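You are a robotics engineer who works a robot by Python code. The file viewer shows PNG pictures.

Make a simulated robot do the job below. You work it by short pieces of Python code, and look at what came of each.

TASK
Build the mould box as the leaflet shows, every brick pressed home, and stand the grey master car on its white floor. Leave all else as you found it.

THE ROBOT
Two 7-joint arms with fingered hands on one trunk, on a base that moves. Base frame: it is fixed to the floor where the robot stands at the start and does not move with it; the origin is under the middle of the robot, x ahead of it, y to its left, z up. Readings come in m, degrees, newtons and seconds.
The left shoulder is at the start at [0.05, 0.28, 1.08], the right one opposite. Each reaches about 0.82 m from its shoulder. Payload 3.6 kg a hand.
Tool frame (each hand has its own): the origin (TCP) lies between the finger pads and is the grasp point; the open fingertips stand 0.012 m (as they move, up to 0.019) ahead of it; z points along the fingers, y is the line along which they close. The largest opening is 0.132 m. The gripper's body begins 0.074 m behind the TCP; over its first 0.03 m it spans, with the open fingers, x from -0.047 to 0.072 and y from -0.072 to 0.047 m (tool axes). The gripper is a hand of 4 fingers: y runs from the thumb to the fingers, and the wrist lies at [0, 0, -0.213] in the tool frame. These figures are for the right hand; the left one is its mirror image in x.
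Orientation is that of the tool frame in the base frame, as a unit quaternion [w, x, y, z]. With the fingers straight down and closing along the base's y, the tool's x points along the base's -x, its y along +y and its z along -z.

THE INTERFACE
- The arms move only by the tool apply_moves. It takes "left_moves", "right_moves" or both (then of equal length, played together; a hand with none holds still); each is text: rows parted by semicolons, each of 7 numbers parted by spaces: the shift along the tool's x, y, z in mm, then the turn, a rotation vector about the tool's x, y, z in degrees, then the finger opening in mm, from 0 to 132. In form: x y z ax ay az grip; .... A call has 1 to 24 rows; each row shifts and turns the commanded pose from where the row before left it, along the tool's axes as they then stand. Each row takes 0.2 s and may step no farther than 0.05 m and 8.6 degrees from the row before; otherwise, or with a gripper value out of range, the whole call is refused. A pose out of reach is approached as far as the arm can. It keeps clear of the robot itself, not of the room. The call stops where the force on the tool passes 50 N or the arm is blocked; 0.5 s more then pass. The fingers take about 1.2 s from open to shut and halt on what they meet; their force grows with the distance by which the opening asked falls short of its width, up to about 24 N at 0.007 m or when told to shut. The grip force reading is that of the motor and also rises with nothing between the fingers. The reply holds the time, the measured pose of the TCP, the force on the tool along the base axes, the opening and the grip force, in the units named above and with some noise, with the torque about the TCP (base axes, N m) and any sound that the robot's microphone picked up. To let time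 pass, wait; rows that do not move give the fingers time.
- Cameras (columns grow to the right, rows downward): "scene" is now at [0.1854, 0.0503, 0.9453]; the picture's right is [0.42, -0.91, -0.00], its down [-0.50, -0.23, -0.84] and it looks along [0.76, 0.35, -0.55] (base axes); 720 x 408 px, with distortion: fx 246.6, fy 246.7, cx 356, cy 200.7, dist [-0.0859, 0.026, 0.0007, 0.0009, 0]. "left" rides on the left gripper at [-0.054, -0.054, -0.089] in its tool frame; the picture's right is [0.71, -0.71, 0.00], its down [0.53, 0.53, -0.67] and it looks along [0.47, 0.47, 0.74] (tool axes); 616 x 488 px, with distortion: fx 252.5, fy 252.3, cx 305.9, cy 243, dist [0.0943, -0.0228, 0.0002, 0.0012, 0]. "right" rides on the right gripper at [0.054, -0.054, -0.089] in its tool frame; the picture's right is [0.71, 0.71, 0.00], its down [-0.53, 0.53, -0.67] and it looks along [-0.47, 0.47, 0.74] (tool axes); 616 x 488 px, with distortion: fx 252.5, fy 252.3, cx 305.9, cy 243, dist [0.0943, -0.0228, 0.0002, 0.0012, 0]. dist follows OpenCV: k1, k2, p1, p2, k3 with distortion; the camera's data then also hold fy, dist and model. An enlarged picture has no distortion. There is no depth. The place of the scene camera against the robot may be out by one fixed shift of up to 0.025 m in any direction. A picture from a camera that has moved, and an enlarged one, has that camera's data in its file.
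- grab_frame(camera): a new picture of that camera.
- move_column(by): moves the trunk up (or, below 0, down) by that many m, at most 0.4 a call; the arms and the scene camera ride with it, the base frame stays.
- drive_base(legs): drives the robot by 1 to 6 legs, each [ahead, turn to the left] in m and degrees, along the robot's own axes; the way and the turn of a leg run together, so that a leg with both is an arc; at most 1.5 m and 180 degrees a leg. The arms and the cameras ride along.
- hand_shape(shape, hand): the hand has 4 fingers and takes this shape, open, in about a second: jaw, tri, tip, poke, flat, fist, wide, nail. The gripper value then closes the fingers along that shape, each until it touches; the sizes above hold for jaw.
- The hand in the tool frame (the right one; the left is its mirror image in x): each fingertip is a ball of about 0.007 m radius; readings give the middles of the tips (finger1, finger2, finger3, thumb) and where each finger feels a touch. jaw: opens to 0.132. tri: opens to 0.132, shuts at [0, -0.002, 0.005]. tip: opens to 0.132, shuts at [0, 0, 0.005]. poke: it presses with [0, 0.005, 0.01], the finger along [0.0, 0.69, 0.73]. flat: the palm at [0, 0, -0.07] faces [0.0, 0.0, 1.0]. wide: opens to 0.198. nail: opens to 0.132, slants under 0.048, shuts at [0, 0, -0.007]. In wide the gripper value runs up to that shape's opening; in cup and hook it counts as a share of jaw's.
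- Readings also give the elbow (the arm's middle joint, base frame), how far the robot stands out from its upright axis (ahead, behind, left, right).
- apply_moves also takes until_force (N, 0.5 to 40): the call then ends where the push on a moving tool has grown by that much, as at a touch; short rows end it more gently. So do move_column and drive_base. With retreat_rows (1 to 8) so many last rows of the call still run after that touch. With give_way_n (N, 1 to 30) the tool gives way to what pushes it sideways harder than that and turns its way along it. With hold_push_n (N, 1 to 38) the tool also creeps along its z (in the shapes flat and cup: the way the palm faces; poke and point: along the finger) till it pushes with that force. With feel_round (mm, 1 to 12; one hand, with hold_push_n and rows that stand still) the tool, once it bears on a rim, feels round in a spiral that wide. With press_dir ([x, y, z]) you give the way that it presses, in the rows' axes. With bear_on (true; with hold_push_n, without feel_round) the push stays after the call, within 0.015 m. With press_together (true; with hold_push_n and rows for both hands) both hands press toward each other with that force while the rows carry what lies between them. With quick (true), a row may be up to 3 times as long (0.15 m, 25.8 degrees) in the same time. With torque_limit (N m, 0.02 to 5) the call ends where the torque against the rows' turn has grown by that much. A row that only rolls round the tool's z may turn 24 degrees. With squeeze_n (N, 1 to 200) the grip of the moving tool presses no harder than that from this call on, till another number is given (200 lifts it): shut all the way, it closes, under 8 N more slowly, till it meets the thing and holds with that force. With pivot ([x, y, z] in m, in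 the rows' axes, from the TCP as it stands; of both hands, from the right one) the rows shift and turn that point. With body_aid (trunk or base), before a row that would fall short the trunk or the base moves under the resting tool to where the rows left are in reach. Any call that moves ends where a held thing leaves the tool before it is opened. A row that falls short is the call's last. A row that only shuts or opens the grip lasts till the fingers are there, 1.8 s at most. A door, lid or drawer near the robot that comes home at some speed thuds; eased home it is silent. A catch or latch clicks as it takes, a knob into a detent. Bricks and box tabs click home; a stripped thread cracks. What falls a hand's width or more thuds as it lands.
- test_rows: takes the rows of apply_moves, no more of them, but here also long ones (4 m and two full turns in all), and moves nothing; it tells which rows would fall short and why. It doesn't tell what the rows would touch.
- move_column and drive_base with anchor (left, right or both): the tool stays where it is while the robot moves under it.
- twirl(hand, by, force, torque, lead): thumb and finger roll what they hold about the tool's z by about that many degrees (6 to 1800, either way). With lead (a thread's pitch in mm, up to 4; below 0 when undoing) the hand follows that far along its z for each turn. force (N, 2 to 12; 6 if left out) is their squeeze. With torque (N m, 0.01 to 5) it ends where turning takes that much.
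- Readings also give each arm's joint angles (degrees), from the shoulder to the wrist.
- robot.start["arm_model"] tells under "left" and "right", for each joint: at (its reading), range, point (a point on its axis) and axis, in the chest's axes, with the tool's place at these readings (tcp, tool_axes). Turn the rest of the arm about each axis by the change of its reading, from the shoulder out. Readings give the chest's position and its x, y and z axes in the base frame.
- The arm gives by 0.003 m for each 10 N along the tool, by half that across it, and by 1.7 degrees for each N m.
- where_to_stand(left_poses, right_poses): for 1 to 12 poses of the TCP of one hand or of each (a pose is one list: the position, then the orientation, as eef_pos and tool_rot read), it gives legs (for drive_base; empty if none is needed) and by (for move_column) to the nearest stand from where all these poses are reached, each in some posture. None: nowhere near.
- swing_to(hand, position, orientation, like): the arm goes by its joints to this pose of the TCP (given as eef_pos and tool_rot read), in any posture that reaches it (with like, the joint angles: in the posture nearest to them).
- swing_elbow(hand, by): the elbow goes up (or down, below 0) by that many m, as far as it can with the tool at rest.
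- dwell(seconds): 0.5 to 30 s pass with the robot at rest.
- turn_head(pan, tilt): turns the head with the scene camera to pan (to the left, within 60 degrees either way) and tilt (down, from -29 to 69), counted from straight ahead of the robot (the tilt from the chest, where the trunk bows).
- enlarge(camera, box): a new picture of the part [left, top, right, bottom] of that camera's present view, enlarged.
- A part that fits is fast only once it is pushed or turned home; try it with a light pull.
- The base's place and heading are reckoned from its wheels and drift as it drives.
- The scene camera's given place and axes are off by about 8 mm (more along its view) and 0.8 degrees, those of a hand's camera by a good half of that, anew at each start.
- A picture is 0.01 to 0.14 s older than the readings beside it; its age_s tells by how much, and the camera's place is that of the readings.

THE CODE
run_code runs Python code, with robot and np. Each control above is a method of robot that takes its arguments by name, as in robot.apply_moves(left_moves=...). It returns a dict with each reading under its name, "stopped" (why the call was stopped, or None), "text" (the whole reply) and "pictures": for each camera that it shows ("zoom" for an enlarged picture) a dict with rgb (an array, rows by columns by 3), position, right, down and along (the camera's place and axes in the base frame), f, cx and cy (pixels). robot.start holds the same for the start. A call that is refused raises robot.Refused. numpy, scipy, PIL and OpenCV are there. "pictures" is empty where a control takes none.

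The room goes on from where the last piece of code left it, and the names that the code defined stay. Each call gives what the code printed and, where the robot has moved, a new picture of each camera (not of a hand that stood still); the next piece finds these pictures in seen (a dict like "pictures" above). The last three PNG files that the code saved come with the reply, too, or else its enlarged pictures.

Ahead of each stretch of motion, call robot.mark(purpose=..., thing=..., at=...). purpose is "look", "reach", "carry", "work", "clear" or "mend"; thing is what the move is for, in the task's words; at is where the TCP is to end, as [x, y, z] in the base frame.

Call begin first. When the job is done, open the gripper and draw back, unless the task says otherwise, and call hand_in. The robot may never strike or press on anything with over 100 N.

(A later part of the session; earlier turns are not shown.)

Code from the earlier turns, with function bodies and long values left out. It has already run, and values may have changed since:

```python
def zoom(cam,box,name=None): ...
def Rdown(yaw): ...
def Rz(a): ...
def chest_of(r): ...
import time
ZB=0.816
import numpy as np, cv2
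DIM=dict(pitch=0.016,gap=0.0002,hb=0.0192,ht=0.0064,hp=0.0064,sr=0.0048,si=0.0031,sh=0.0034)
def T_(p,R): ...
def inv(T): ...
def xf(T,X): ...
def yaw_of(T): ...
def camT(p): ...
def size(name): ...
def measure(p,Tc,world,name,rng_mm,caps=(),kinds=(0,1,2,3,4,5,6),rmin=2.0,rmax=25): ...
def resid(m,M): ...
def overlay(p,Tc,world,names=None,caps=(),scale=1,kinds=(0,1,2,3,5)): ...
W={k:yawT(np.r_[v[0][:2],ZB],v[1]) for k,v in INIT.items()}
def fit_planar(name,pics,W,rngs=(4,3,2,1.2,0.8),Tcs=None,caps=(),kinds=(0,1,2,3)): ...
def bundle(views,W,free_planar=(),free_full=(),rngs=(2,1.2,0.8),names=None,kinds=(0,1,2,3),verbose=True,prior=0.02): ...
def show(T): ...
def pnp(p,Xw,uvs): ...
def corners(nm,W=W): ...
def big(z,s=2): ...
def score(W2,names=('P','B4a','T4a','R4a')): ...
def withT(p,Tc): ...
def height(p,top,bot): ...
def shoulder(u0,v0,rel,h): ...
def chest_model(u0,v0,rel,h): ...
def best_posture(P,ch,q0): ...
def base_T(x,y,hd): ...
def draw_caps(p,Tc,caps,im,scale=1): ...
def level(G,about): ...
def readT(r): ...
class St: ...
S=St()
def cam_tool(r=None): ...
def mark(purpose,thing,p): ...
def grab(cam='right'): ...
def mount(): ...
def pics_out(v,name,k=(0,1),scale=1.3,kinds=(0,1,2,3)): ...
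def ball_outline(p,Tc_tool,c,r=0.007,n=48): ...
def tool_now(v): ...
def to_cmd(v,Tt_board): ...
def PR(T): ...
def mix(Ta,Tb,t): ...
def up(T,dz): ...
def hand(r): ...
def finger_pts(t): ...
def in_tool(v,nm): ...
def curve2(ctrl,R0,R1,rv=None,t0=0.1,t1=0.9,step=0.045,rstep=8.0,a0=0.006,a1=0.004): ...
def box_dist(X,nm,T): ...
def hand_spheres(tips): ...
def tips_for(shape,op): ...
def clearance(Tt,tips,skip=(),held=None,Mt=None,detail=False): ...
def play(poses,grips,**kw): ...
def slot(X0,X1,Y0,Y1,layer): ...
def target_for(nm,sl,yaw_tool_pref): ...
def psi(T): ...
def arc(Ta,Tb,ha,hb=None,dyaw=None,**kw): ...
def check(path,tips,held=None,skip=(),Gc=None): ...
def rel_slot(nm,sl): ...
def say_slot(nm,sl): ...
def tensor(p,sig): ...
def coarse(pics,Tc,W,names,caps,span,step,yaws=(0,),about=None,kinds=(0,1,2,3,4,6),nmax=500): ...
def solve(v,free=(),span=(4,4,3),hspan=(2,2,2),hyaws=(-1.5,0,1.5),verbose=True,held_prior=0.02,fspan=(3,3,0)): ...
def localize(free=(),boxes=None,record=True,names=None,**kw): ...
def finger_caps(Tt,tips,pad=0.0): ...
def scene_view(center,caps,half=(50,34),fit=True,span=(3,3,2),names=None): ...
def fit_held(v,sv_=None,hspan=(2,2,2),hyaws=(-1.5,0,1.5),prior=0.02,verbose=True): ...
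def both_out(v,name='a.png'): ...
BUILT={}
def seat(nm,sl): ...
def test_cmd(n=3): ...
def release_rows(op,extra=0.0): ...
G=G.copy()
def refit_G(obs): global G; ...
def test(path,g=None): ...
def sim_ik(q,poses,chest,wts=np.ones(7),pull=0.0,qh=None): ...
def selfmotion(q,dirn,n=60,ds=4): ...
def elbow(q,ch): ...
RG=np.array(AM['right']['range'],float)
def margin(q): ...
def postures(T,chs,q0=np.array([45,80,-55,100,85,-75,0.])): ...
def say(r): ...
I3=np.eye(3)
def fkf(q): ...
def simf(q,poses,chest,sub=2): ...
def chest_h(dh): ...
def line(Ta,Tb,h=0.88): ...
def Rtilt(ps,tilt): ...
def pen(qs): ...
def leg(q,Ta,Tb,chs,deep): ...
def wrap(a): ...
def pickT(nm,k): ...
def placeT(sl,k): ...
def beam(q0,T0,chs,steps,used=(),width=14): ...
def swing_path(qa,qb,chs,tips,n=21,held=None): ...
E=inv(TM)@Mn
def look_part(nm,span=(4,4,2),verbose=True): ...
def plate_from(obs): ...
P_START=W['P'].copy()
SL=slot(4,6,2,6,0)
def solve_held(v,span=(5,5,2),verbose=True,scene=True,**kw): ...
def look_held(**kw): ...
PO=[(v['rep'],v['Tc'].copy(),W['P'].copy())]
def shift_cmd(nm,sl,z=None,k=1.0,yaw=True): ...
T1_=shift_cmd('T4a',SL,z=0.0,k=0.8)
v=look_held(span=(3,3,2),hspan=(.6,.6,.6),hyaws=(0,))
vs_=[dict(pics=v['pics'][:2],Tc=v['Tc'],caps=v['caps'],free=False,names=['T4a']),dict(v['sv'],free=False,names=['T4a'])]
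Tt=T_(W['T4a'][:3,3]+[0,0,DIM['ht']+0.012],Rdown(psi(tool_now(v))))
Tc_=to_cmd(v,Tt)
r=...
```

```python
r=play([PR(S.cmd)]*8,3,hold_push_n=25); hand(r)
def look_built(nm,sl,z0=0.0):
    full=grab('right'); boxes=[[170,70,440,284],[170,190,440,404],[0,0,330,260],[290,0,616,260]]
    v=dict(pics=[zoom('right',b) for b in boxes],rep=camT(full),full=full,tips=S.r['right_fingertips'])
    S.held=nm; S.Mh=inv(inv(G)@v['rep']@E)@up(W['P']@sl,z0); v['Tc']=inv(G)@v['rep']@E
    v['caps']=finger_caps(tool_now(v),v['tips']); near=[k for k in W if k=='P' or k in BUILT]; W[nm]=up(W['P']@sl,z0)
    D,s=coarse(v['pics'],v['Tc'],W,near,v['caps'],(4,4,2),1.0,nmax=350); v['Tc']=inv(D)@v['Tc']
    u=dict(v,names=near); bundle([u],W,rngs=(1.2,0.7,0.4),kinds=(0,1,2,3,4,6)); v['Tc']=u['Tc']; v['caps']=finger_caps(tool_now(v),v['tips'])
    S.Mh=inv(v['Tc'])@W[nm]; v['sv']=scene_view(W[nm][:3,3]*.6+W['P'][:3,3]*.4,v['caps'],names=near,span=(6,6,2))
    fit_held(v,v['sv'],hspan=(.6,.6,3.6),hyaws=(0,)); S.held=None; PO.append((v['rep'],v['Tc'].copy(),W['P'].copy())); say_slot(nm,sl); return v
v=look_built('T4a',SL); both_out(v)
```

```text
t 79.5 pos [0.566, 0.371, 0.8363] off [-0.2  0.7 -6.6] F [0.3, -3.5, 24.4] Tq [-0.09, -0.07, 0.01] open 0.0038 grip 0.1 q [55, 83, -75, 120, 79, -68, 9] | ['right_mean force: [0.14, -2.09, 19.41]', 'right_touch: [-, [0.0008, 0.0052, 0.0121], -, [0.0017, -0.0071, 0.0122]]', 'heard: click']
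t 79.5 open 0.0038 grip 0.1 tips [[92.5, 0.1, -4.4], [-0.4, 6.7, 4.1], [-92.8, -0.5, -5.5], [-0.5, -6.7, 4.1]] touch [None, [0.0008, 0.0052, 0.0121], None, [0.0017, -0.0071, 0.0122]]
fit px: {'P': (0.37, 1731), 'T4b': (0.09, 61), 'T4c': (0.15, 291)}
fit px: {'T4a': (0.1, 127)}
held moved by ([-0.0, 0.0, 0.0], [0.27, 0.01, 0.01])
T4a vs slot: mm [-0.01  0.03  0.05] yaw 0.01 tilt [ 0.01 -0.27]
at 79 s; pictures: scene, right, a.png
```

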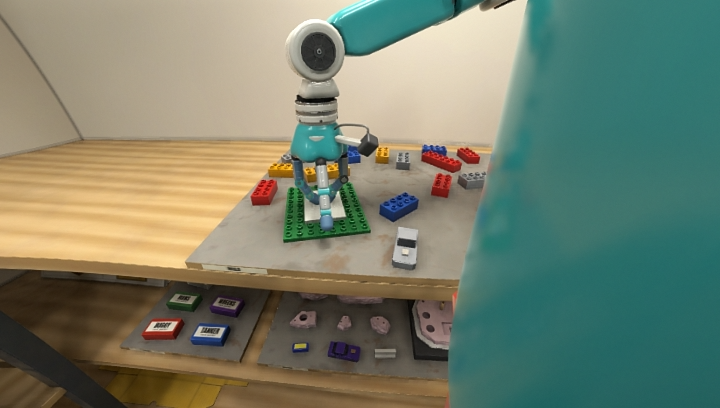

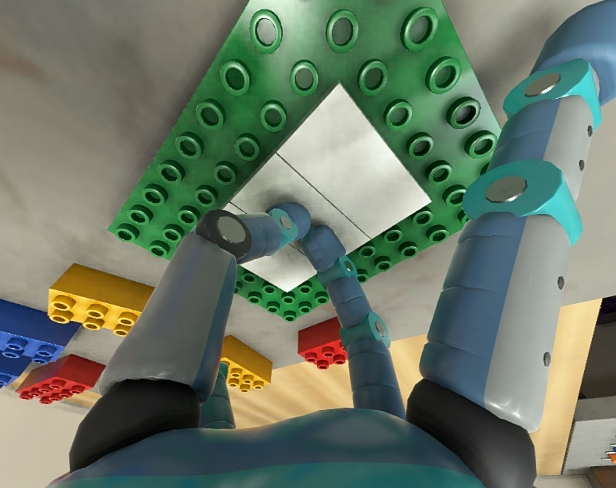

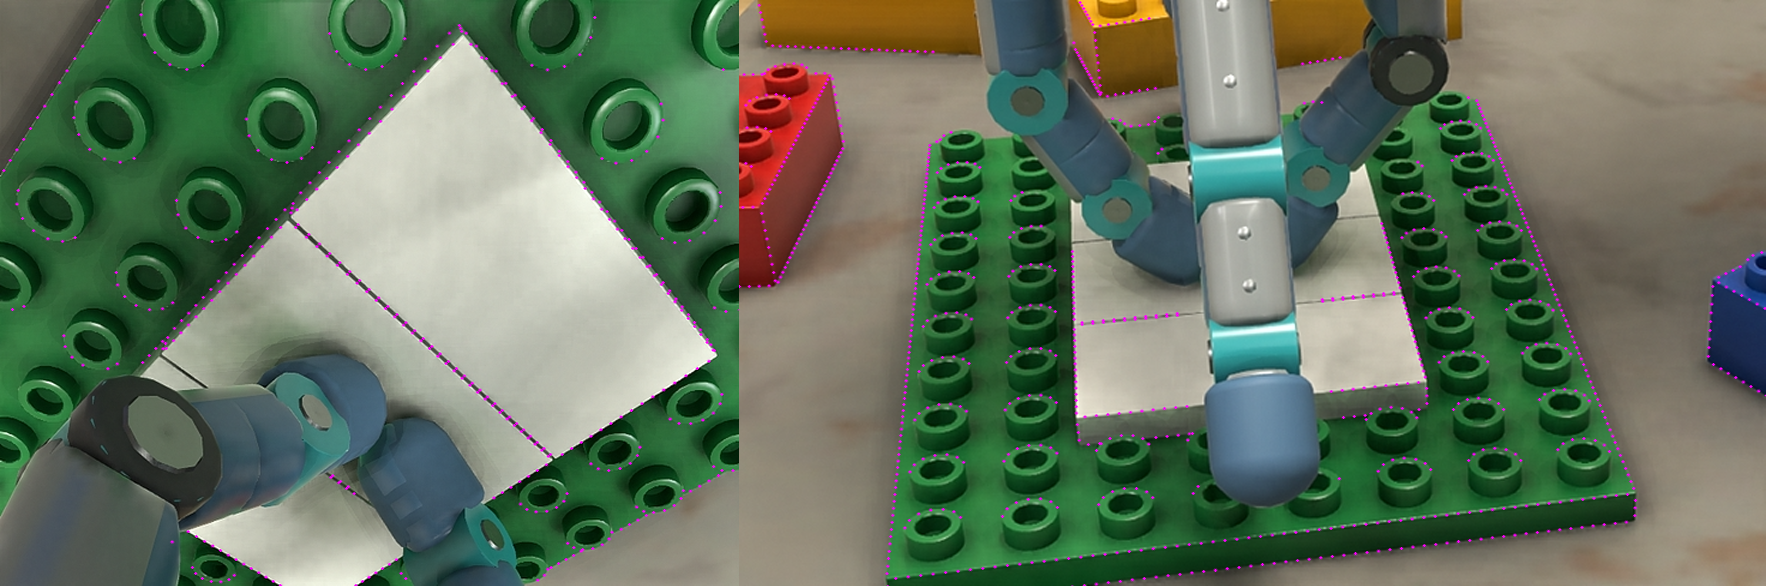

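```python
seat('T4a',SL); plate_from(PO[-1:]); print('plate moved',show(inv(P_START)@W['P']))
STEPS=[('B4',(6,10,6,8,0)),('R6',(0,6,6,8,0)),('R4',(0,2,2,6,0)),('B4',(8,10,2,6,0)),('R4',(0,4,0,2,0)),('B6',(4,10,0,2,0)),
('Y4',(0,2,4,8,1)),('Y6',(2,8,6,8,1)),('G4',(8,10,4,8,1)),('G4',(0,2,0,4,1)),('G6',(2,8,0,2,1)),('Y4',(8,10,0,4,1)),
('B6',(4,10,6,8,2)),('R4',(0,4,6,8,2)),('B4',(0,2,2,6,2)),('R4',(8,10,2,6,2)),('B4',(6,10,0,2,2)),('R6',(0,6,0,2,2))]
ch=chest_of(S.r); qn=np.array(S.r['right_joint angles'])
Wsave=dict(W)
b=beam(qn,readT(S.r),ch,STEPS,width=24); PLAN=b[4]
for s_,h_ in zip(STEPS,PLAN): print(s_[1],h_)
ZG=0.016
SPREAD=[(0.0955,-0.0092),(0.092,-0.0045)]
def tipset(op,sp): r=op/2000+0.007; return [[sp[0],0,sp[1]],[0,r,.005],[-sp[0],0,sp[1]],[0,-r,.005]]
def grasp_T(Tb,ps,off,tilt,zg=None):
    """tool pose for a part at Tb; off (m) along the tool's x"""
    R0=Rdown(ps); R=Rtilt(ps,tilt); c=Tb[:3,3]+R0[:,0]*off+[0,0,zg or ZG]; return T_(c-R[:,2]*0.005,R)
def near_psi(T,ps):
    a=yaw_of(T)+90; return a if abs(wrap(a-ps))<90 else a+180
def clr(Tt,ops,skip,world=None,spreads=None):
    global W
    keepW=W; W=world or W; best=(99,'',0)
    for op in ops:
        for sp in (spreads or SPREAD):
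            c=clearance(Tt,tipset(op,sp),skip); best=min(best,c)
            X,R,I=hand_spheres(tipset(op,sp)); best=min(best,(round(float((xf(Tt,X)[:,2]-R).min()-ZB)*1e3,1),'board',0))
    W=keepW; return best
def choose(nm,sl,pp,pq,world=None,tilts=range(-8,9,2),offs=range(-14,15,2),tilt0=0,show_=True):
    world=world or W; Tq=W['P']@slot(*sl); pp=near_psi(world[nm],pp); pq=near_psi(Tq,pq); out=[]
    for t in tilts:
        for o in offs:
            cq=clr(grasp_T(Tq,pq,o*1e-3,t),(32,40),[nm],world)
            cp=clr(grasp_T(world[nm],pp,o*1e-3,t),(41,),[nm],world) if cq[0]>-3 else cq
            out.append((min(cq[0],2.4)*2+min(cp[0],2.5)*2-abs(o)*0.06-abs(t-tilt0)*0.1,o,t,cp,cq))
    b=max(out,key=lambda x:x[0])
    if show_: print(nm,sl,'off',b[1],'tilt',b[2],'pick',b[3],'place',b[4])
    return b[1]*1e-3,b[2]
t=time.time(); Wf=dict(W)
for (cl,sl),h_ in zip(STEPS,PLAN):
    choose(h_[0],sl,h_[1],h_[2],Wf,tilts=(-6,-4,0,4,6),offs=(-12,-6,0,6,12)); Wf[h_[0]]=W['P']@slot(*sl)
print(time.time()-t)
```

```text
plate moved ([9.8, -3.6, 0.0], [0.0, 0.0, -0.52])
(6, 10, 6, 8, 0) ('B4a', 68, 128, [43, 104, -79, 134, 73, -53, 65], [50, 90, -76, 132, 73, -65, 16], 11, 11)
(0, 6, 6, 8, 0) ('R6a', 153, 128, [42, 108, -90, 88, 119, -45, -91], [53, 91, -76, 117, 83, -62, -2], 20, 16)
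(0, 2, 2, 6, 0) ('R4c', 94, 38, [41, 116, -89, 121, 91, -38, 6], [56, 82, -74, 105, 85, -67, 85], 7, 12)
(8, 10, 2, 6, 0) ('B4c', 41, 38, [54, 79, -73, 69, 98, -68, 45], [55, 81, -76, 130, 73, -70, 112], 7, 15)
(0, 4, 0, 2, 0) ('R4a', 120, 128, [64, 64, -76, 90, 85, -72, 5], [61, 74, -76, 103, 84, -70, 0], 13, 3)
(4, 10, 0, 2, 0) ('B6a', 137, 128, 'swing', [62, 74, -79, 118, 78, -70, 17], 0, 0)
(0, 2, 4, 8, 1) ('Y4a', 22, 38, [64, 64, -76, 69, 92, -72, 81], [57, 89, -77, 110, 88, -65, 83], 12, 6)
(2, 8, 6, 8, 1) ('Y6', 49, 128, [57, 81, -77, 90, 92, -65, 58], [55, 93, -77, 125, 82, -64, 5], 4, 10)
(8, 10, 4, 8, 1) ('G4a', -116, -142, [65, 56, -74, 42, 95, -75, -161], [56, 89, -77, 135, 75, -68, -70], 27, 23)
(0, 2, 0, 4, 1) ('G4b', 106, 38, [47, 100, -83, 87, 107, -53, -28], [63, 79, -78, 103, 88, -69, 86], 13, 13)
(2, 8, 0, 2, 1) ('G6', 39, 128, [45, 122, -105, 112, 108, -30, 31], [63, 76, -77, 114, 83, -71, 10], 15, 24)
(8, 10, 0, 4, 1) ('Y4b', 110, -142, [50, 89, -79, 72, 107, -61, -34], [61, 77, -77, 127, 77, -73, -67], 8, 16)
(4, 10, 6, 8, 2) ('B6b', 154, 128, [55, 127, -127, 102, 131, -27, -118], [39, 92, -55, 132, 81, -72, 10], 36, 44)
(0, 4, 6, 8, 2) ('R4d', 122, 128, [28, 105, -85, 68, 139, -48, -85], [43, 92, -58, 115, 87, -71, -6], 37, 24)
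(0, 2, 2, 6, 2) ('B4b', 32, 38, [58, 60, -60, 23, 91, -78, 26], [49, 83, -59, 107, 86, -76, 84], 64, 23)
(8, 10, 2, 6, 2) ('R4b', -67, 38, [59, 58, -60, 33, 83, -73, 138], [48, 82, -61, 132, 78, -78, 110], 39, 30)
(6, 10, 0, 2, 2) ('B4d', 15, 128, [31, 96, -72, 59, 122, -59, 34], [54, 74, -62, 123, 79, -82, 19], 28, 37)
(0, 6, 0, 2, 2) ('R6b', 25, 128, [42, 116, -119, 81, 158, -36, -11], [54, 75, -62, 108, 83, -80, 3], 78, 44)
B4a (6, 10, 6, 8, 0) off 12 tilt 0 pick (7.0, 'R4c', 2) place (5.0, 'P', 1)
R6a (0, 6, 6, 8, 0) off 12 tilt 6 pick (6.9, 'G6', 0) place (2.5, 'Y6', 2)
R4c (0, 2, 2, 6, 0) off -6 tilt 0 pick (9.0, 'board', 0) place (2.6, 'T4b', 3)
B4c (8, 10, 2, 6, 0) off 0 tilt -6 pick (5.1, 'Y4b', 2) place (2.6, 'T4c', 1)
R4a (0, 4, 0, 2, 0) off 12 tilt 0 pick (2.4, 'Y4a', 2) place (2.6, 'T4b', 3)
B6a (4, 10, 0, 2, 0) off 0 tilt -4 pick (9.0, 'board', 0) place (2.5, 'R4a', 2)
Y4a (0, 2, 4, 8, 1) off 0 tilt -6 pick (3.5, 'G4a', 1) place (5.5, 'R6a', 3)
Y6 (2, 8, 6, 8, 1) off -12 tilt 6 pick (-1.4, 'Y4a', 3) place (9.2, 'R6a', 3)
G4a (8, 10, 4, 8, 1) off -12 tilt 6 pick (5.3, 'R4b', 0) place (5.0, 'Y6', 3)
G4b (0, 2, 0, 4, 1) off 12 tilt -4 pick (4.2, 'Y4b', 1) place (3.6, 'Y4a', 2)
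G6 (2, 8, 0, 2, 1) off 0 tilt -6 pick (5.1, 'B6b', 2) place (10.2, 'B6a', 3)
Y4b (8, 10, 0, 4, 1) off 12 tilt 0 pick (9.0, 'board', 0) place (3.4, 'G4a', 0)
B6b (4, 10, 6, 8, 2) off 0 tilt 0 pick (9.0, 'board', 0) place (10.2, 'Y6', 1)
R4d (0, 4, 6, 8, 2) off 0 tilt 4 pick (9.0, 'board', 0) place (2.5, 'B6b', 0)
B4b (0, 2, 2, 6, 2) off 0 tilt 0 pick (9.0, 'board', 0) place (10.2, 'G4b', 1)
R4b (8, 10, 2, 6, 2) off 0 tilt 0 pick (9.0, 'board', 0) place (10.2, 'G4a', 1)
B4d (6, 10, 0, 2, 2) off -12 tilt 0 pick (9.0, 'board', 0) place (4.5, 'R4b', 3)
R6b (0, 6, 0, 2, 2) off 0 tilt 4 pick (9.0, 'board', 0) place (2.5, 'B4d', 0)
19.421982049942017
at 79 s; pictures: none, as the robot has not moved
```

```python
COL=dict(R='red',B='blue',Y='yellow',G='grey')
def thing(nm): return '%s 2x%s brick'%(COL[nm[0]],nm[1])
def top_of_build(): return max([W[k][2,3]+size(k)[2][2]+(0.004 if k[0]!='T' else 0) for k in BUILT])+G[2,3]
J=St()
def setup(nm,sl,pp,pq,off=None,tilt=None,**kw):
    J.nm=nm; J.sl=slot(*sl); J.slt=sl; J.pp=near_psi(W[nm],pp); J.pq=near_psi(W['P']@J.sl,pq)
    if off is None: off,tilt=choose(nm,sl,pp,pq,**kw)
    J.off,J.tilt=off,tilt; J.op=42; J.zg=ZG
def safe_arc(Ta,Tb,tips,held=None,skip=(),need=9.0,**kw):
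    """lowest arc whose free part keeps 'need' mm from everything"""
    for h in np.arange(max(Ta[2,3],Tb[2,3])+0.012,1.02,0.008):
        path=arc(Ta,Tb,h,h,**kw); fine=[]
        for a,b_ in zip([Ta]+[T_(*p) for p in path[:-1]],[T_(*p) for p in path]): fine+=[PR(mix(a,b_,.5)),PR(b_)]
        cs=check(fine,tips,held,skip); ok=True
        for (p,_),c in zip(fine,cs):
            dxy=min(np.linalg.norm(p[:2]-Ta[:2,3]),np.linalg.norm(p[:2]-Tb[:2,3]))
            if dxy>0.0015 and c[0]<min(need,dxy*1e3*1.2): ok=False;break
        if ok: return path,h,min(c[0] for (p,_),c in zip(fine,cs) if min(np.linalg.norm(p[:2]-Ta[:2,3]),np.linalg.norm(p[:2]-Tb[:2,3]))>0.01)
    raise Exception('no clear arc: %s'%cs)
def predict(path):
    qs,e=simf(S.r['right_joint angles'],path,chest_of(S.r)); m=np.minimum(qs-RG[:,0],RG[:,1]-qs).min(0)
    return qs[-1].round().astype(int).tolist(),'least margin %.0f (j%d)'%(m.min(),m.argmin()+1),'err %.1f'%(e*1e3)
def play_long(path,grips,**kw):
    if np.isscalar(grips): grips=[grips]*len(path)
    for i in range(0,len(path),24):
        r=play(path[i:i+24],grips[i:i+24],**kw)
        if r['stopped']: break
    return r
def go_pick(last,rel_op=42,hover=0.02,dry=False):
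    Tg=G@grasp_T(W[J.nm],J.pp,J.off,J.tilt); Th=up(Tg,hover)
    p0,g0,Ts=release_rows(rel_op)
    if S.grip<10: g0=[S.grip]*3
    Tl=up(Ts,0.012); p0+=[PR(up(Ts,0.005))]; g0+=[rel_op]
    path,h,c=safe_arc(up(Ts,0.005),Th,tipset(J.op,SPREAD[1]),a0=0.011,a1=0.008)
    pr=predict(p0+path+[PR(Tg)]); print('arc h %.3f clear %.1f rows %d'%(h,c,len(path)),pr)
    if dry: return
    t=test((p0+path+[PR(Tg)])[-24:],J.op)
    if not t.startswith('every'): print(t); return None
    mark('reach',thing(J.nm),Tg[:3,3])
    r=play_long(p0+path,g0+[J.op]*len(path))
    if r['stopped']: return None
    return look_part(J.nm)
setup('B4a',(6,10,6,8,0),68,128,tilts=range(-6,7,2),offs=range(-12,13,3))
```

```text
B4a (6, 10, 6, 8, 0) off 0 tilt -2 pick (2.5, 'R4c', 2) place (2.6, 'T4c', 1)
at 79 s; pictures: none, as the robot has not moved
```

```python
v=go_pick(None); hand(S.r); pics_out(v,'a.png',k=(0,))
```

```text
arc h 0.865 clear 15.7 rows 9 ([43, 103, -78, 134, 72, -56, 67], 'least margin 8 (j4)', 'err 0.2')
t 82.5 pos [0.6191, 0.2522, 0.8536] off [-0.5 -1.8  0.3] F [-0.3, 0.1, -0.7] Tq [-0.01, -0.02, 0.01] open 0.042 grip 0.0 q [43, 106, -75, 137, 75, -57, 66] | []
fit px: {'B4a': (0.36, 319)}
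B4a seen off by [ 0.3 -1.2 -0.6] yaw -0.13 in tool ([1.43, 0.26, 40.12], 'yaw -179.94', 'zaxis deg', [-1.74, 0.13])
t 82.5 open 0.042 grip 0.0 tips [[91.7, -0.1, -7.0], [-0.4, 28.0, 5.3], [-92.8, -0.5, -5.5], [0.7, -27.9, 4.9]] touch None
at 82 s; pictures: scene, right, a.png
```

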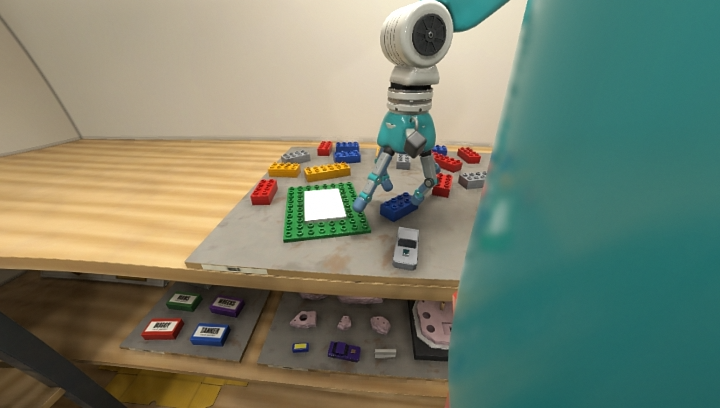

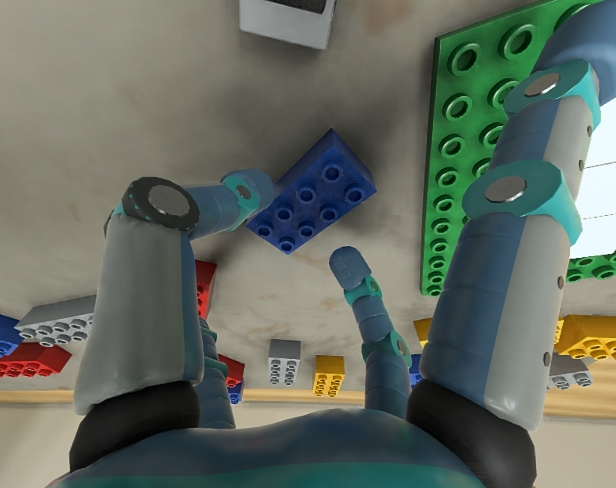

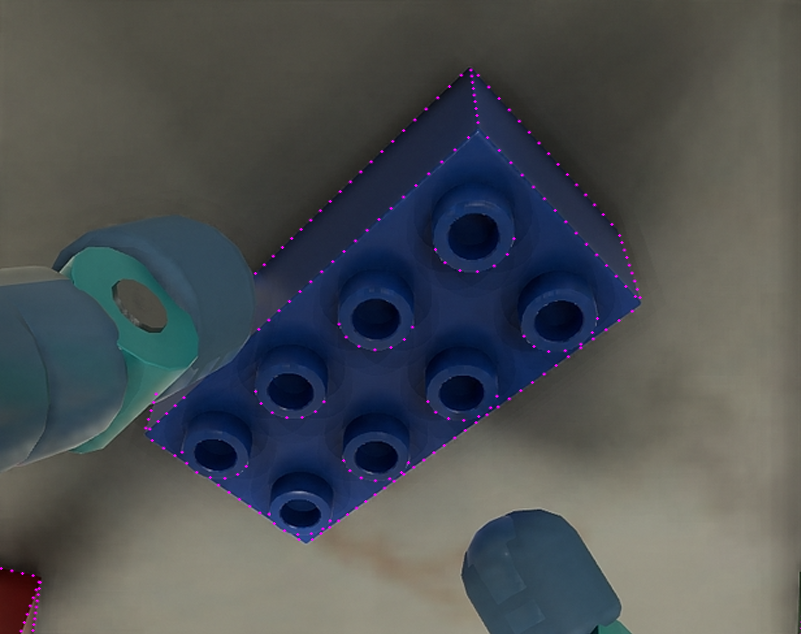

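```python
def descend_close(v,grip=24):
    Tc_=to_cmd(v,grasp_T(W[J.nm],J.pp,J.off,J.tilt,J.zg)); h=S.cmd[2,3]-Tc_[2,3]
    r=play([PR(up(Tc_,h*k)) for k in (0.55,0.2,0.03,0,0)],[J.op]*4+[grip])
    return r
r=descend_close(v); hand(r)
v=look_part(J.nm,span=(2,2,1)); pics_out(v,'a.png',k=(0,))
```

```text
t 84.7 pos [0.6203, 0.2542, 0.834] off [ 0.8 -0.1 -0.1] F [0.9, 0.6, -0.3] Tq [0.0, 0.02, -0.02] open 0.0296 grip 18.8 q [41, 103, -76, 135, 71, -57, 68] | ['right_touch: [-, [-0.0003, 0.0154, 0.0046], -, [0.0006, -0.0166, 0.0035]]']
t 84.7 open 0.0296 grip 18.8 tips [[85.0, -0.2, -1.5], [-0.3, 18.6, 4.6], [-87.7, -0.3, -1.7], [0.0, -20.4, 4.0]] touch [None, [-0.0003, 0.0154, 0.0046], None, [0.0006, -0.0166, 0.0035]]
fit px: {'B4a': (0.42, 303)}
B4a seen off by [-0.1 -1.1  1.3] yaw -0.16 in tool ([1.04, -1.05, 19.28], 'yaw -179.80', 'zaxis deg', [-2.43, 0.09])
at 85 s; pictures: scene, right, a.png
```

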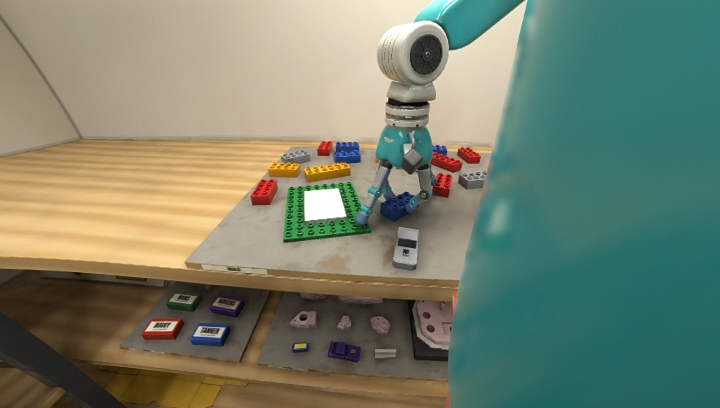

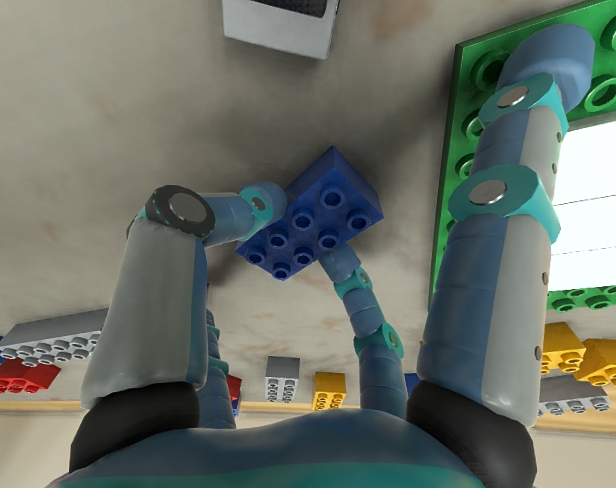

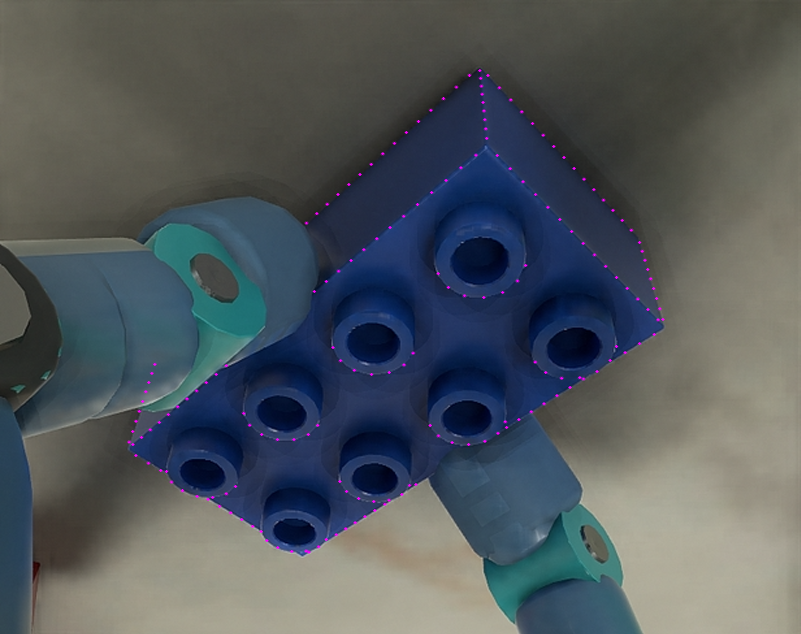

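```python
DROOP=(0.0755,0.0044)
def held_from(v):
    S.held=J.nm; S.Mh=inv(v['Tc'])@W[J.nm]
def carry(hover=0.0085,stand=(0,0),grip=24,dry=False,lift=(0.004,)):
    Tt=target_for(J.nm,J.sl,J.pq); so=W['P'][:3,:3]@np.r_[stand,0]
    Th=G@up(Tt,hover); Th[:3,3]+=G[:3,:3]@so
    p0=[PR(up(S.cmd,z)) for z in lift]
    path,h,c=safe_arc(up(S.cmd,lift[-1]),Th,tipset(26,DROOP),held=J.nm,a0=0.010,a1=0.004)
    path=p0+path+[PR(Th)]; print('arc h %.3f clear %.1f rows %d'%(h,c,len(path)),predict(path+[PR(up(Th,-0.022))]))
    if dry: return
    mark('carry',thing(J.nm),(G@Tt)[:3,3])
    r=play_long(path,grip); hand(r)
    if r['stopped']: return None
    v=look_held(span=(4,4,2),hspan=(1.2,1.2,1.8)); say_slot(J.nm,J.sl); both_out(v); return v
held_from(v); v=carry()
```

```text
arc h 0.858 clear 14.0 rows 12 ([47, 88, -75, 133, 67, -66, 20], 'least margin 7 (j4)', 'err 0.2')
t 87.2 pos [0.5574, 0.3061, 0.8462] off [-0.8 -0.4 -0.3] F [0.3, -0.4, -0.3] Tq [-0.02, 0.04, -0.02] open 0.0296 grip 19.0 q [52, 91, -77, 136, 71, -66, 19] | ['right_touch: [-, [0.0002, 0.0151, 0.0038], -, [0.0003, -0.017, 0.0044]]']
t 87.2 open 0.0296 grip 19.0 tips [[85.0, -0.2, -1.5], [-0.3, 18.6, 4.6], [-85.0, 0.6, 0.1], [0.0, -20.4, 4.0]] touch [None, [0.0002, 0.0151, 0.0038], None, [0.0003, -0.017, 0.0044]]
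coarse [ 0. -2.  0.] 0.76 0.785
fit px: {'P': (0.23, 1484), 'T4b': (0.12, 105), 'T4c': (0.16, 111), 'T4a': (0.46, 65)}
fit px: {'B4a': (0.4, 712)}
held moved by ([-0.0, 0.2, 0.1], [0.44, 0.23, 0.02])
vision-cmd ([-0.0, 2.0, -0.7], [-0.04, -0.01, -0.14]) in tool ([1.09, -0.86, 19.18], 'yaw -179.82', 'zaxis deg', [-2.66, -0.35])
B4a vs slot: mm [1.17 1.78 7.89] yaw -0.11 tilt [ 0.25 -0.4 ]
at 87 s; pictures: scene, right, a.png
```

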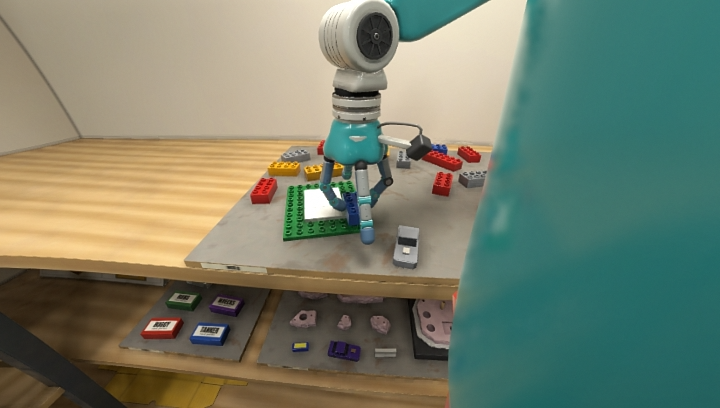

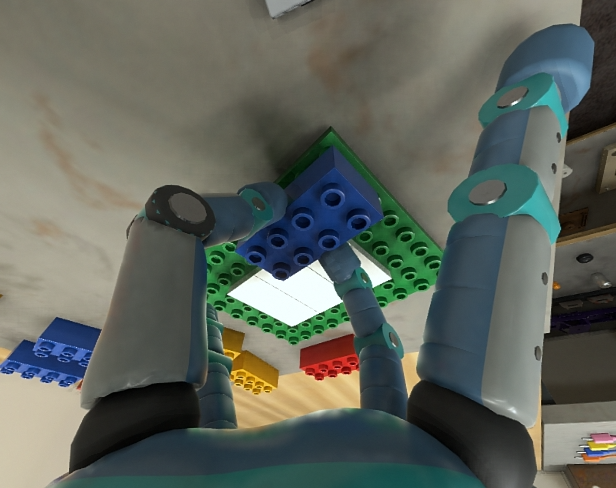

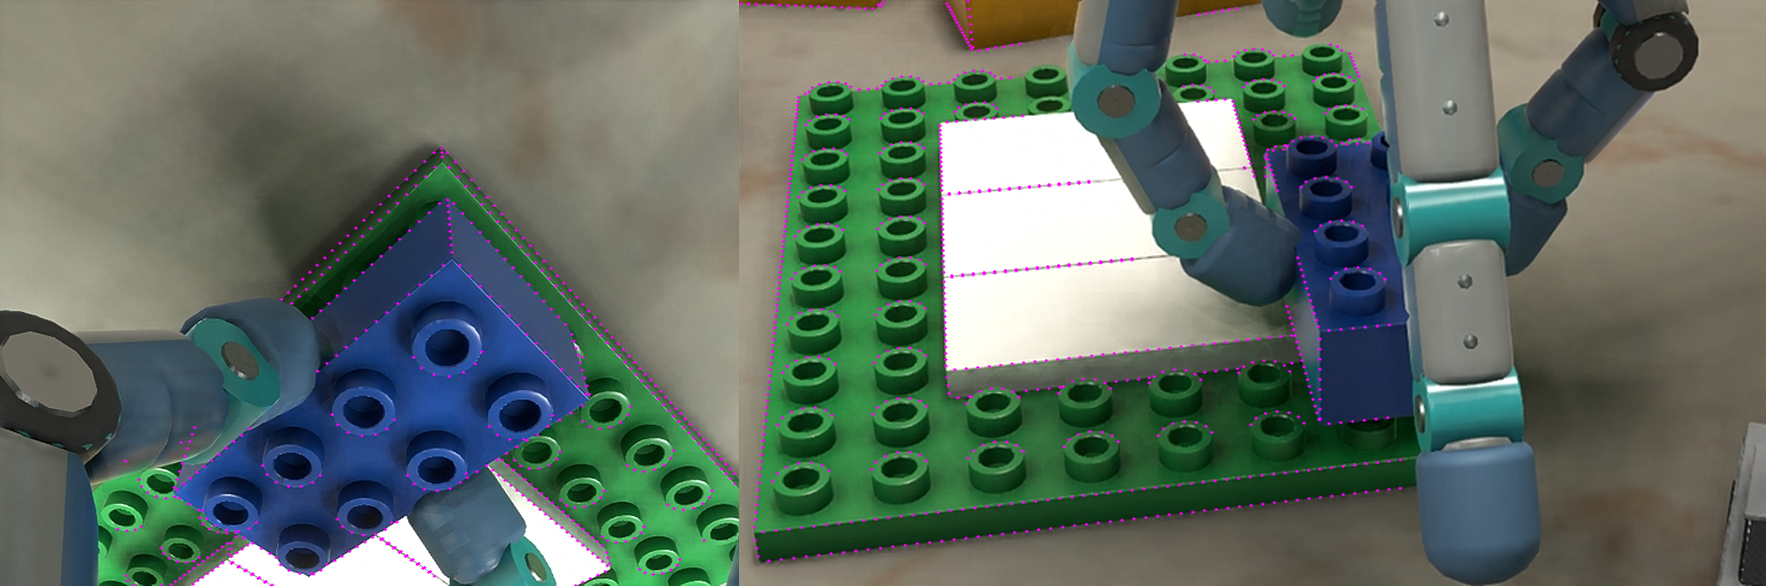

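```python
def set_down(v,bias=(0,0),until=3.5,zs=None):
    D=rel_slot(J.nm,J.sl); Tt=target_for(J.nm,J.sl,J.pq); Tt[:3,3]+=W['P'][:3,:3]@np.r_[bias,0]*1e-3; Tc_=to_cmd(v,Tt); z0=D[2,3]
    zs=zs or [z0-0.0003,z0-0.001]+[z for z in (0.0055,0.004,0.0027,0.0014,0.0) if z<z0-0.0018]
    mark('work',thing(J.nm),Tc_[:3,3])
    r=play([PR(up(Tc_,z)) for z in zs],S.grip,until_force=until)
    v=look_held(span=(3,3,2),hspan=(.6,.6,.6),hyaws=(0,),verbose=False); say_slot(J.nm,J.sl); print(in_tool(v,J.nm)); return v
v=set_down(v); both_out(v)
```

```text
t 89.3 pos [0.5578, 0.3048, 0.8418] off [-0.4  0.4  3.2] F [0.4, -0.1, 4.1] Tq [-0.02, -0.03, 0.01] open 0.0297 grip 20.1 q [52, 91, -77, 136, 70, -66, 20] | ['right_touch: [-, [0.0006, 0.0152, 0.0039], -, [-0.0001, -0.0164, 0.0043]]', "stopped in row 7 (right hand): the force on the tool changed by as much as was asked; the commanded pose now lies on the row's line, as far along as the tool got"]
B4a vs slot: mm [-0.03 -0.07  3.41] yaw -0.11 tilt [0.02 0.08]
([1.11, -0.84, 18.79], 'yaw -179.99', 'zaxis deg', [-2.93, 0.04])
at 89 s; pictures: scene, right, a.png
```

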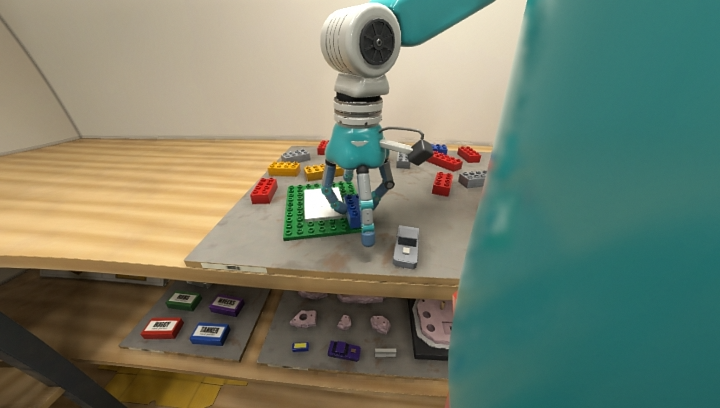

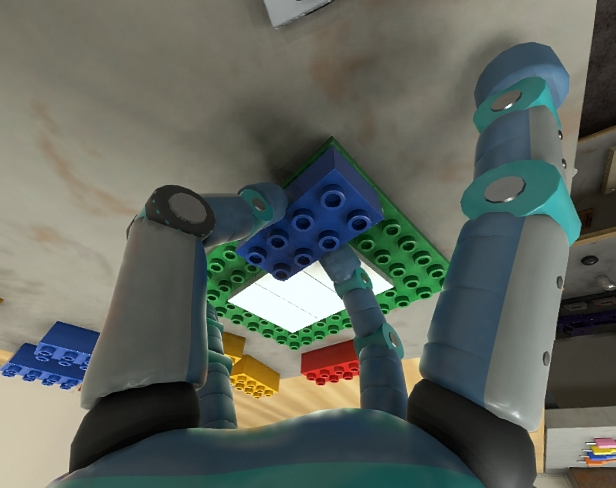

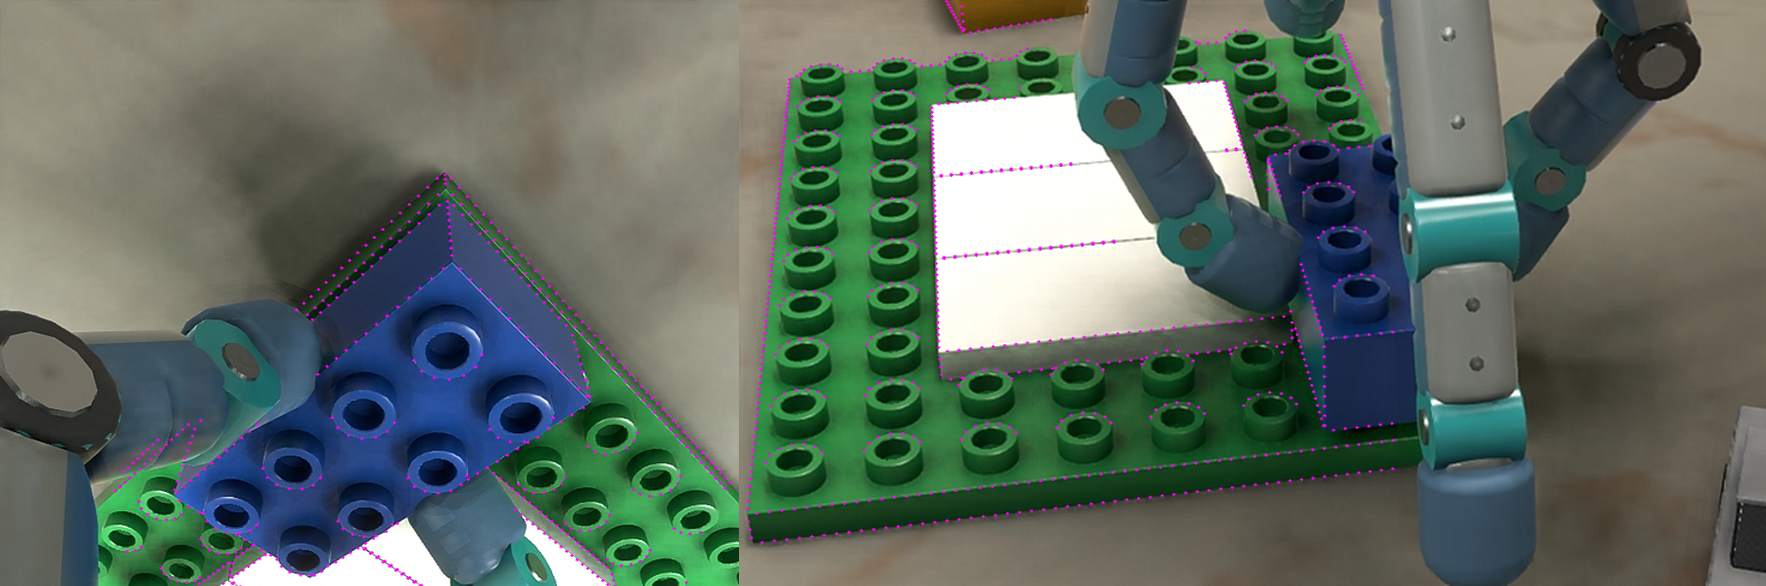

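```python
def press(F=25,n=6,grip=0,**kw):
    pd=[round(float(x),4) for x in S.cmd[:3,:3].T@np.array([0,0,-1.])]
    r=play([PR(S.cmd)]*n,grip,hold_push_n=F,press_dir=pd,**kw); hand(r)
    v=look_held(span=(3,3,2),hspan=(.6,.6,3),hyaws=(0,),verbose=False); say_slot(J.nm,J.sl); print(in_tool(v,J.nm)); return v
v=press(); both_out(v)
```

```text
t 91.8 pos [0.558, 0.3055, 0.8339] off [-0.2  1.1 -7.9] F [1.1, -1.0, 24.3] Tq [-0.01, -0.05, 0.04] open 0.0333 grip 23.9 q [51, 90, -77, 135, 68, -66, 20] | ['right_mean force: [0.71, -1.77, 22.75]', 'right_touch: [-, [-0.0003, 0.0142, 0.0023], -, [-0.0005, -0.0188, 0.0039]]', 'heard: click']
t 91.8 open 0.0333 grip 23.9 tips [[76.6, -0.3, 4.4], [0.7, 16.8, 1.4], [-85.0, 0.6, 0.1], [-0.5, -21.3, 4.3]] touch [None, [-0.0003, 0.0142, 0.0023], None, [-0.0005, -0.0188, 0.0039]]
B4a vs slot: mm [ 0.08  0.01 -0.01] yaw -0.06 tilt [ 0.04 -0.16]
([1.07, -2.12, 14.67], 'yaw -179.82', 'zaxis deg', [-3.17, -0.14])
at 92 s; pictures: scene, right, a.png
```

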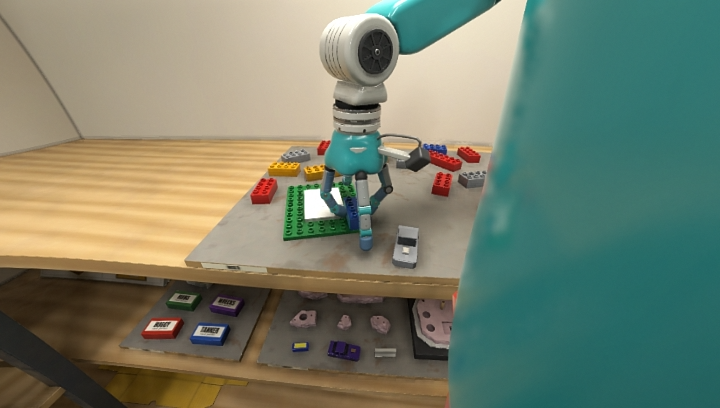

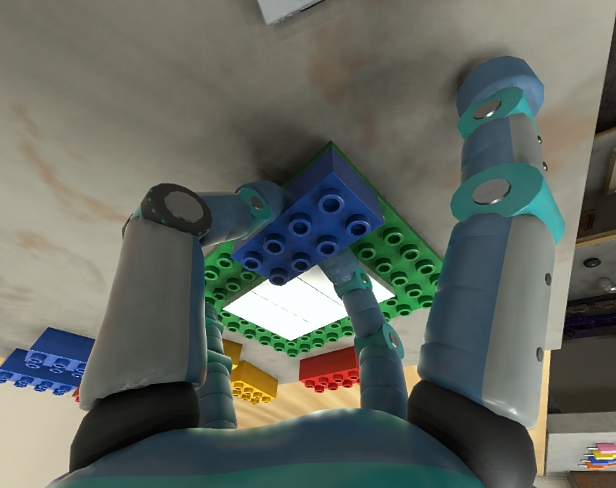

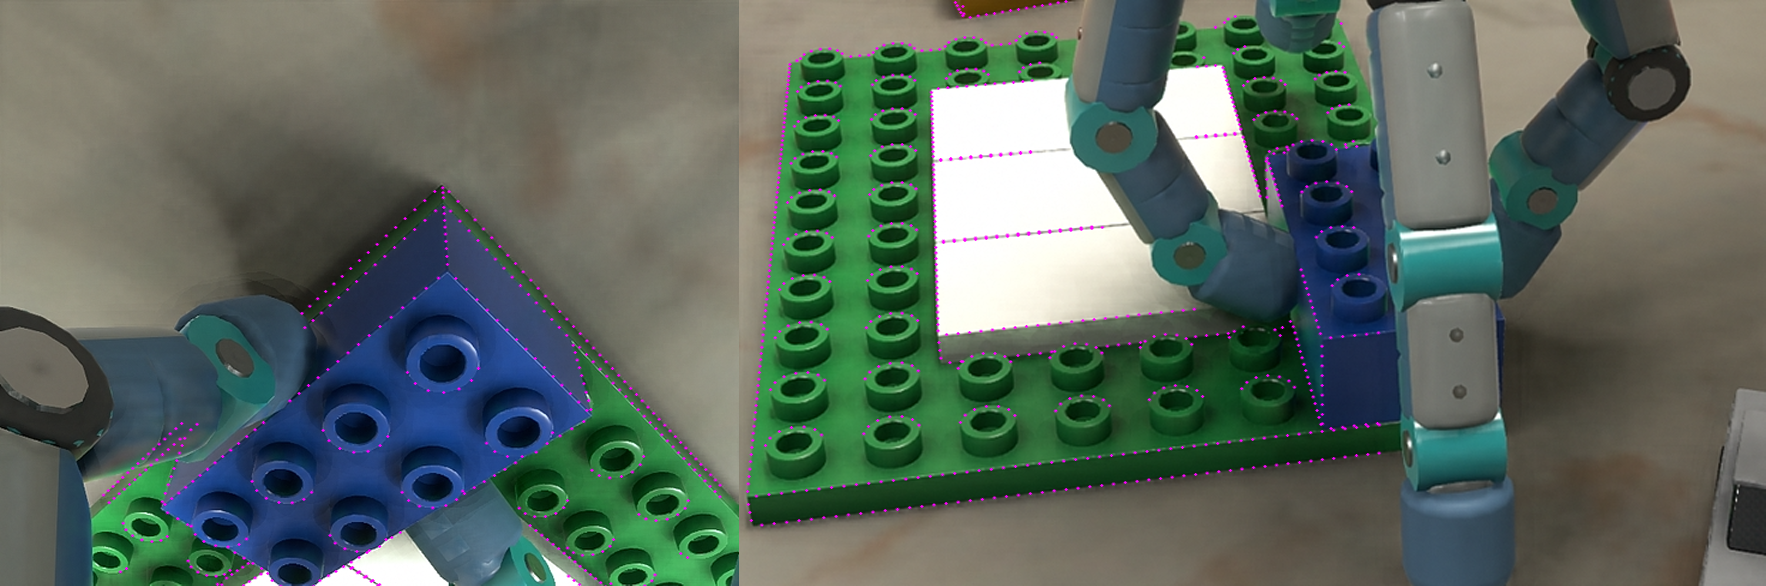

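```python
seat(J.nm,J.sl); plate_from(PO[-2:]); print('plate moved',show(inv(P_START)@W['P']))
ZG=0.0175; HALF=(0.085,-0.0007); FULL=(0.0925,-0.005); WIDE=(0.0955,-0.0092)
def clr(Tt,op,skip,world,sp,board=True):
    global W
    keepW=W; W=world; tp=tipset(op,sp); best=clearance(Tt,tp,skip); W=keepW
    if board: X,R,I=hand_spheres(tp); best=min(best,(round(float((xf(Tt,X)[:,2]-R).min()-ZB)*1e3,1),'board',0))
    return best
def rate(nm,sl,pp,pq,o,t,world):
    Tq=grasp_T(W['P']@slot(*sl),pq,o*1e-3,t,ZG-0.0012); Tp=grasp_T(world[nm],pp,o*1e-3,t)
    cs=min(clr(up(Tq,0.0034),28,[nm],world,sp) for sp in (DROOP,HALF))           # set down
    if cs[0]<-4: return -99+cs[0],None
    cz=min(clr(up(Tq,-0.002),28,[nm],world,sp) for sp in (DROOP,HALF))           # pressed home
    cr=min(clr(Tq,40,[nm],world,DROOP),clr(up(Tq,0.004),40,[nm],world,HALF),clr(up(Tq,0.01),40,[nm],world,FULL))
    cp=min(clr(Tp,41,[nm],world,FULL),clr(Tp,41,[nm],world,WIDE),clr(up(Tp,0.001),28,[nm],world,HALF,False),clr(up(Tp,0.012),28,[nm],world,DROOP))
    return min(cs[0],2)*3+min(cz[0],0.5)*1+min(cr[0],2)*1+min(cp[0],2)*3-abs(o)*0.07-abs(t)*0.08,dict(pick=cp,down=cs,home=cz,off=cr)
def choose(nm,sl,pp,pq,world=None,tilts=range(-12,13,2),offs=None,show_=True):
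    world=world or W; pp=near_psi(world[nm],pp); pq=near_psi(W['P']@slot(*sl),pq); m=16 if nm[1]=='4' else 28
    out=[(*rate(nm,sl,pp,pq,o,t,world),o,t) for t in tilts for o in (offs or range(-m,m+1,4))]
    b=max(out,key=lambda x:x[0])
    if show_: print(nm,sl,round(pp),round(pq),'off',b[2],'tilt',b[3],'score %.1f'%b[0],b[1])
    return b[2]*1e-3,b[3]
t=time.time()
choose('R6a',(0,6,6,8,0),153,128,tilts=(6,8,9,10,12)); choose('R6a',(0,6,6,8,0),-27,128,tilts=(6,8,9,10,12)); choose('R6b',(0,6,6,8,0),25,128,tilts=(6,8,9,10,12)); print(time.time()-t)
print(np.round(xf(inv(W['P']),corners('Y6',W))*1e3))
```

```text
plate moved ([8.5, -4.9, 0.0], [0.0, 0.0, -0.38])
R6a (0, 6, 6, 8, 0) 152 127 off 8 tilt 10 score 12.1 {'pick': (4.3, 'board', 0), 'down': (4.4, 'B4a', 0), 'home': (0.0, 'B4a', 0), 'off': (1.5, 'B4a', 0)}
R6a (0, 6, 6, 8, 0) -28 127 off 8 tilt 10 score 12.1 {'pick': (4.3, 'board', 0), 'down': (4.4, 'B4a', 0), 'home': (0.0, 'B4a', 0), 'off': (1.5, 'B4a', 0)}
R6b (0, 6, 6, 8, 0) 24 127 off 8 tilt 10 score 12.1 {'pick': (4.3, 'board', 0), 'down': (4.4, 'B4a', 0), 'home': (0.0, 'B4a', 0), 'off': (1.5, 'B4a', 0)}
11.974230289459229
[[109.  25.  19.]
 [128. -68.  19.]
 [159. -62.  19.]
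 [140.  32.  19.]]
at 92 s; pictures: none, as the robot has not moved
```

```python
setup('R6a',(0,6,6,8,0),153,128,0.008,10)
def go_pick(rel_op=42,hover=0.02,dry=False):
    Tg=G@grasp_T(W[J.nm],J.pp,J.off,J.tilt); Th=up(Tg,hover)
    p0,g0,Ts=release_rows(rel_op)
    if S.grip>0 and S.grip<10: g0=[S.grip]*3
    p0+=[PR(up(Ts,0.005))]; g0+=[rel_op]
    path,h,c=safe_arc(up(Ts,0.005),Th,tipset(J.op,HALF),a0=0.011,a1=0.008)
    pr=predict(p0+path+[PR(Tg)]); print('arc h %.3f clear %.1f rows %d'%(h,c,len(path)),pr)
    if dry: return
    t=test((p0+path+[PR(Tg)])[-24:],J.op)
    if not t.startswith('every'): print(t); return None
    mark('reach',thing(J.nm),Tg[:3,3])
    r=play_long(p0+path,g0+[J.op]*len(path))
    if r['stopped']: return None
    return look_part(J.nm)
v=go_pick(); hand(S.r); pics_out(v,'a.png',k=(0,))
```

```text
arc h 0.883 clear 11.1 rows 10 ([43, 104, -88, 81, 119, -59, -92], 'least margin 8 (j4)', 'err 0.7')
t 95.0 pos [0.8654, 0.2235, 0.8569] off [-1.2  0.6  2.2] F [0.2, -0.3, -0.2] Tq [0.01, -0.01, 0.0] open 0.0435 grip 0.1 q [41, 107, -83, 83, 118, -62, -90] | []
fit px: {'R6a': (0.43, 434)}
R6a seen off by [ 1.6  2.7 -0.1] yaw 0.03 in tool ([-16.23, -1.69, 41.14], 'yaw -0.21', 'zaxis deg', [9.84, -0.07])
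t 95.0 open 0.0435 grip 0.1 tips [[96.5, 0.1, -9.3], [0.1, 26.8, 4.9], [-93.2, 1.0, -8.4], [-0.4, -28.2, 5.6]] touch None
at 95 s; pictures: scene, right, a.png
```

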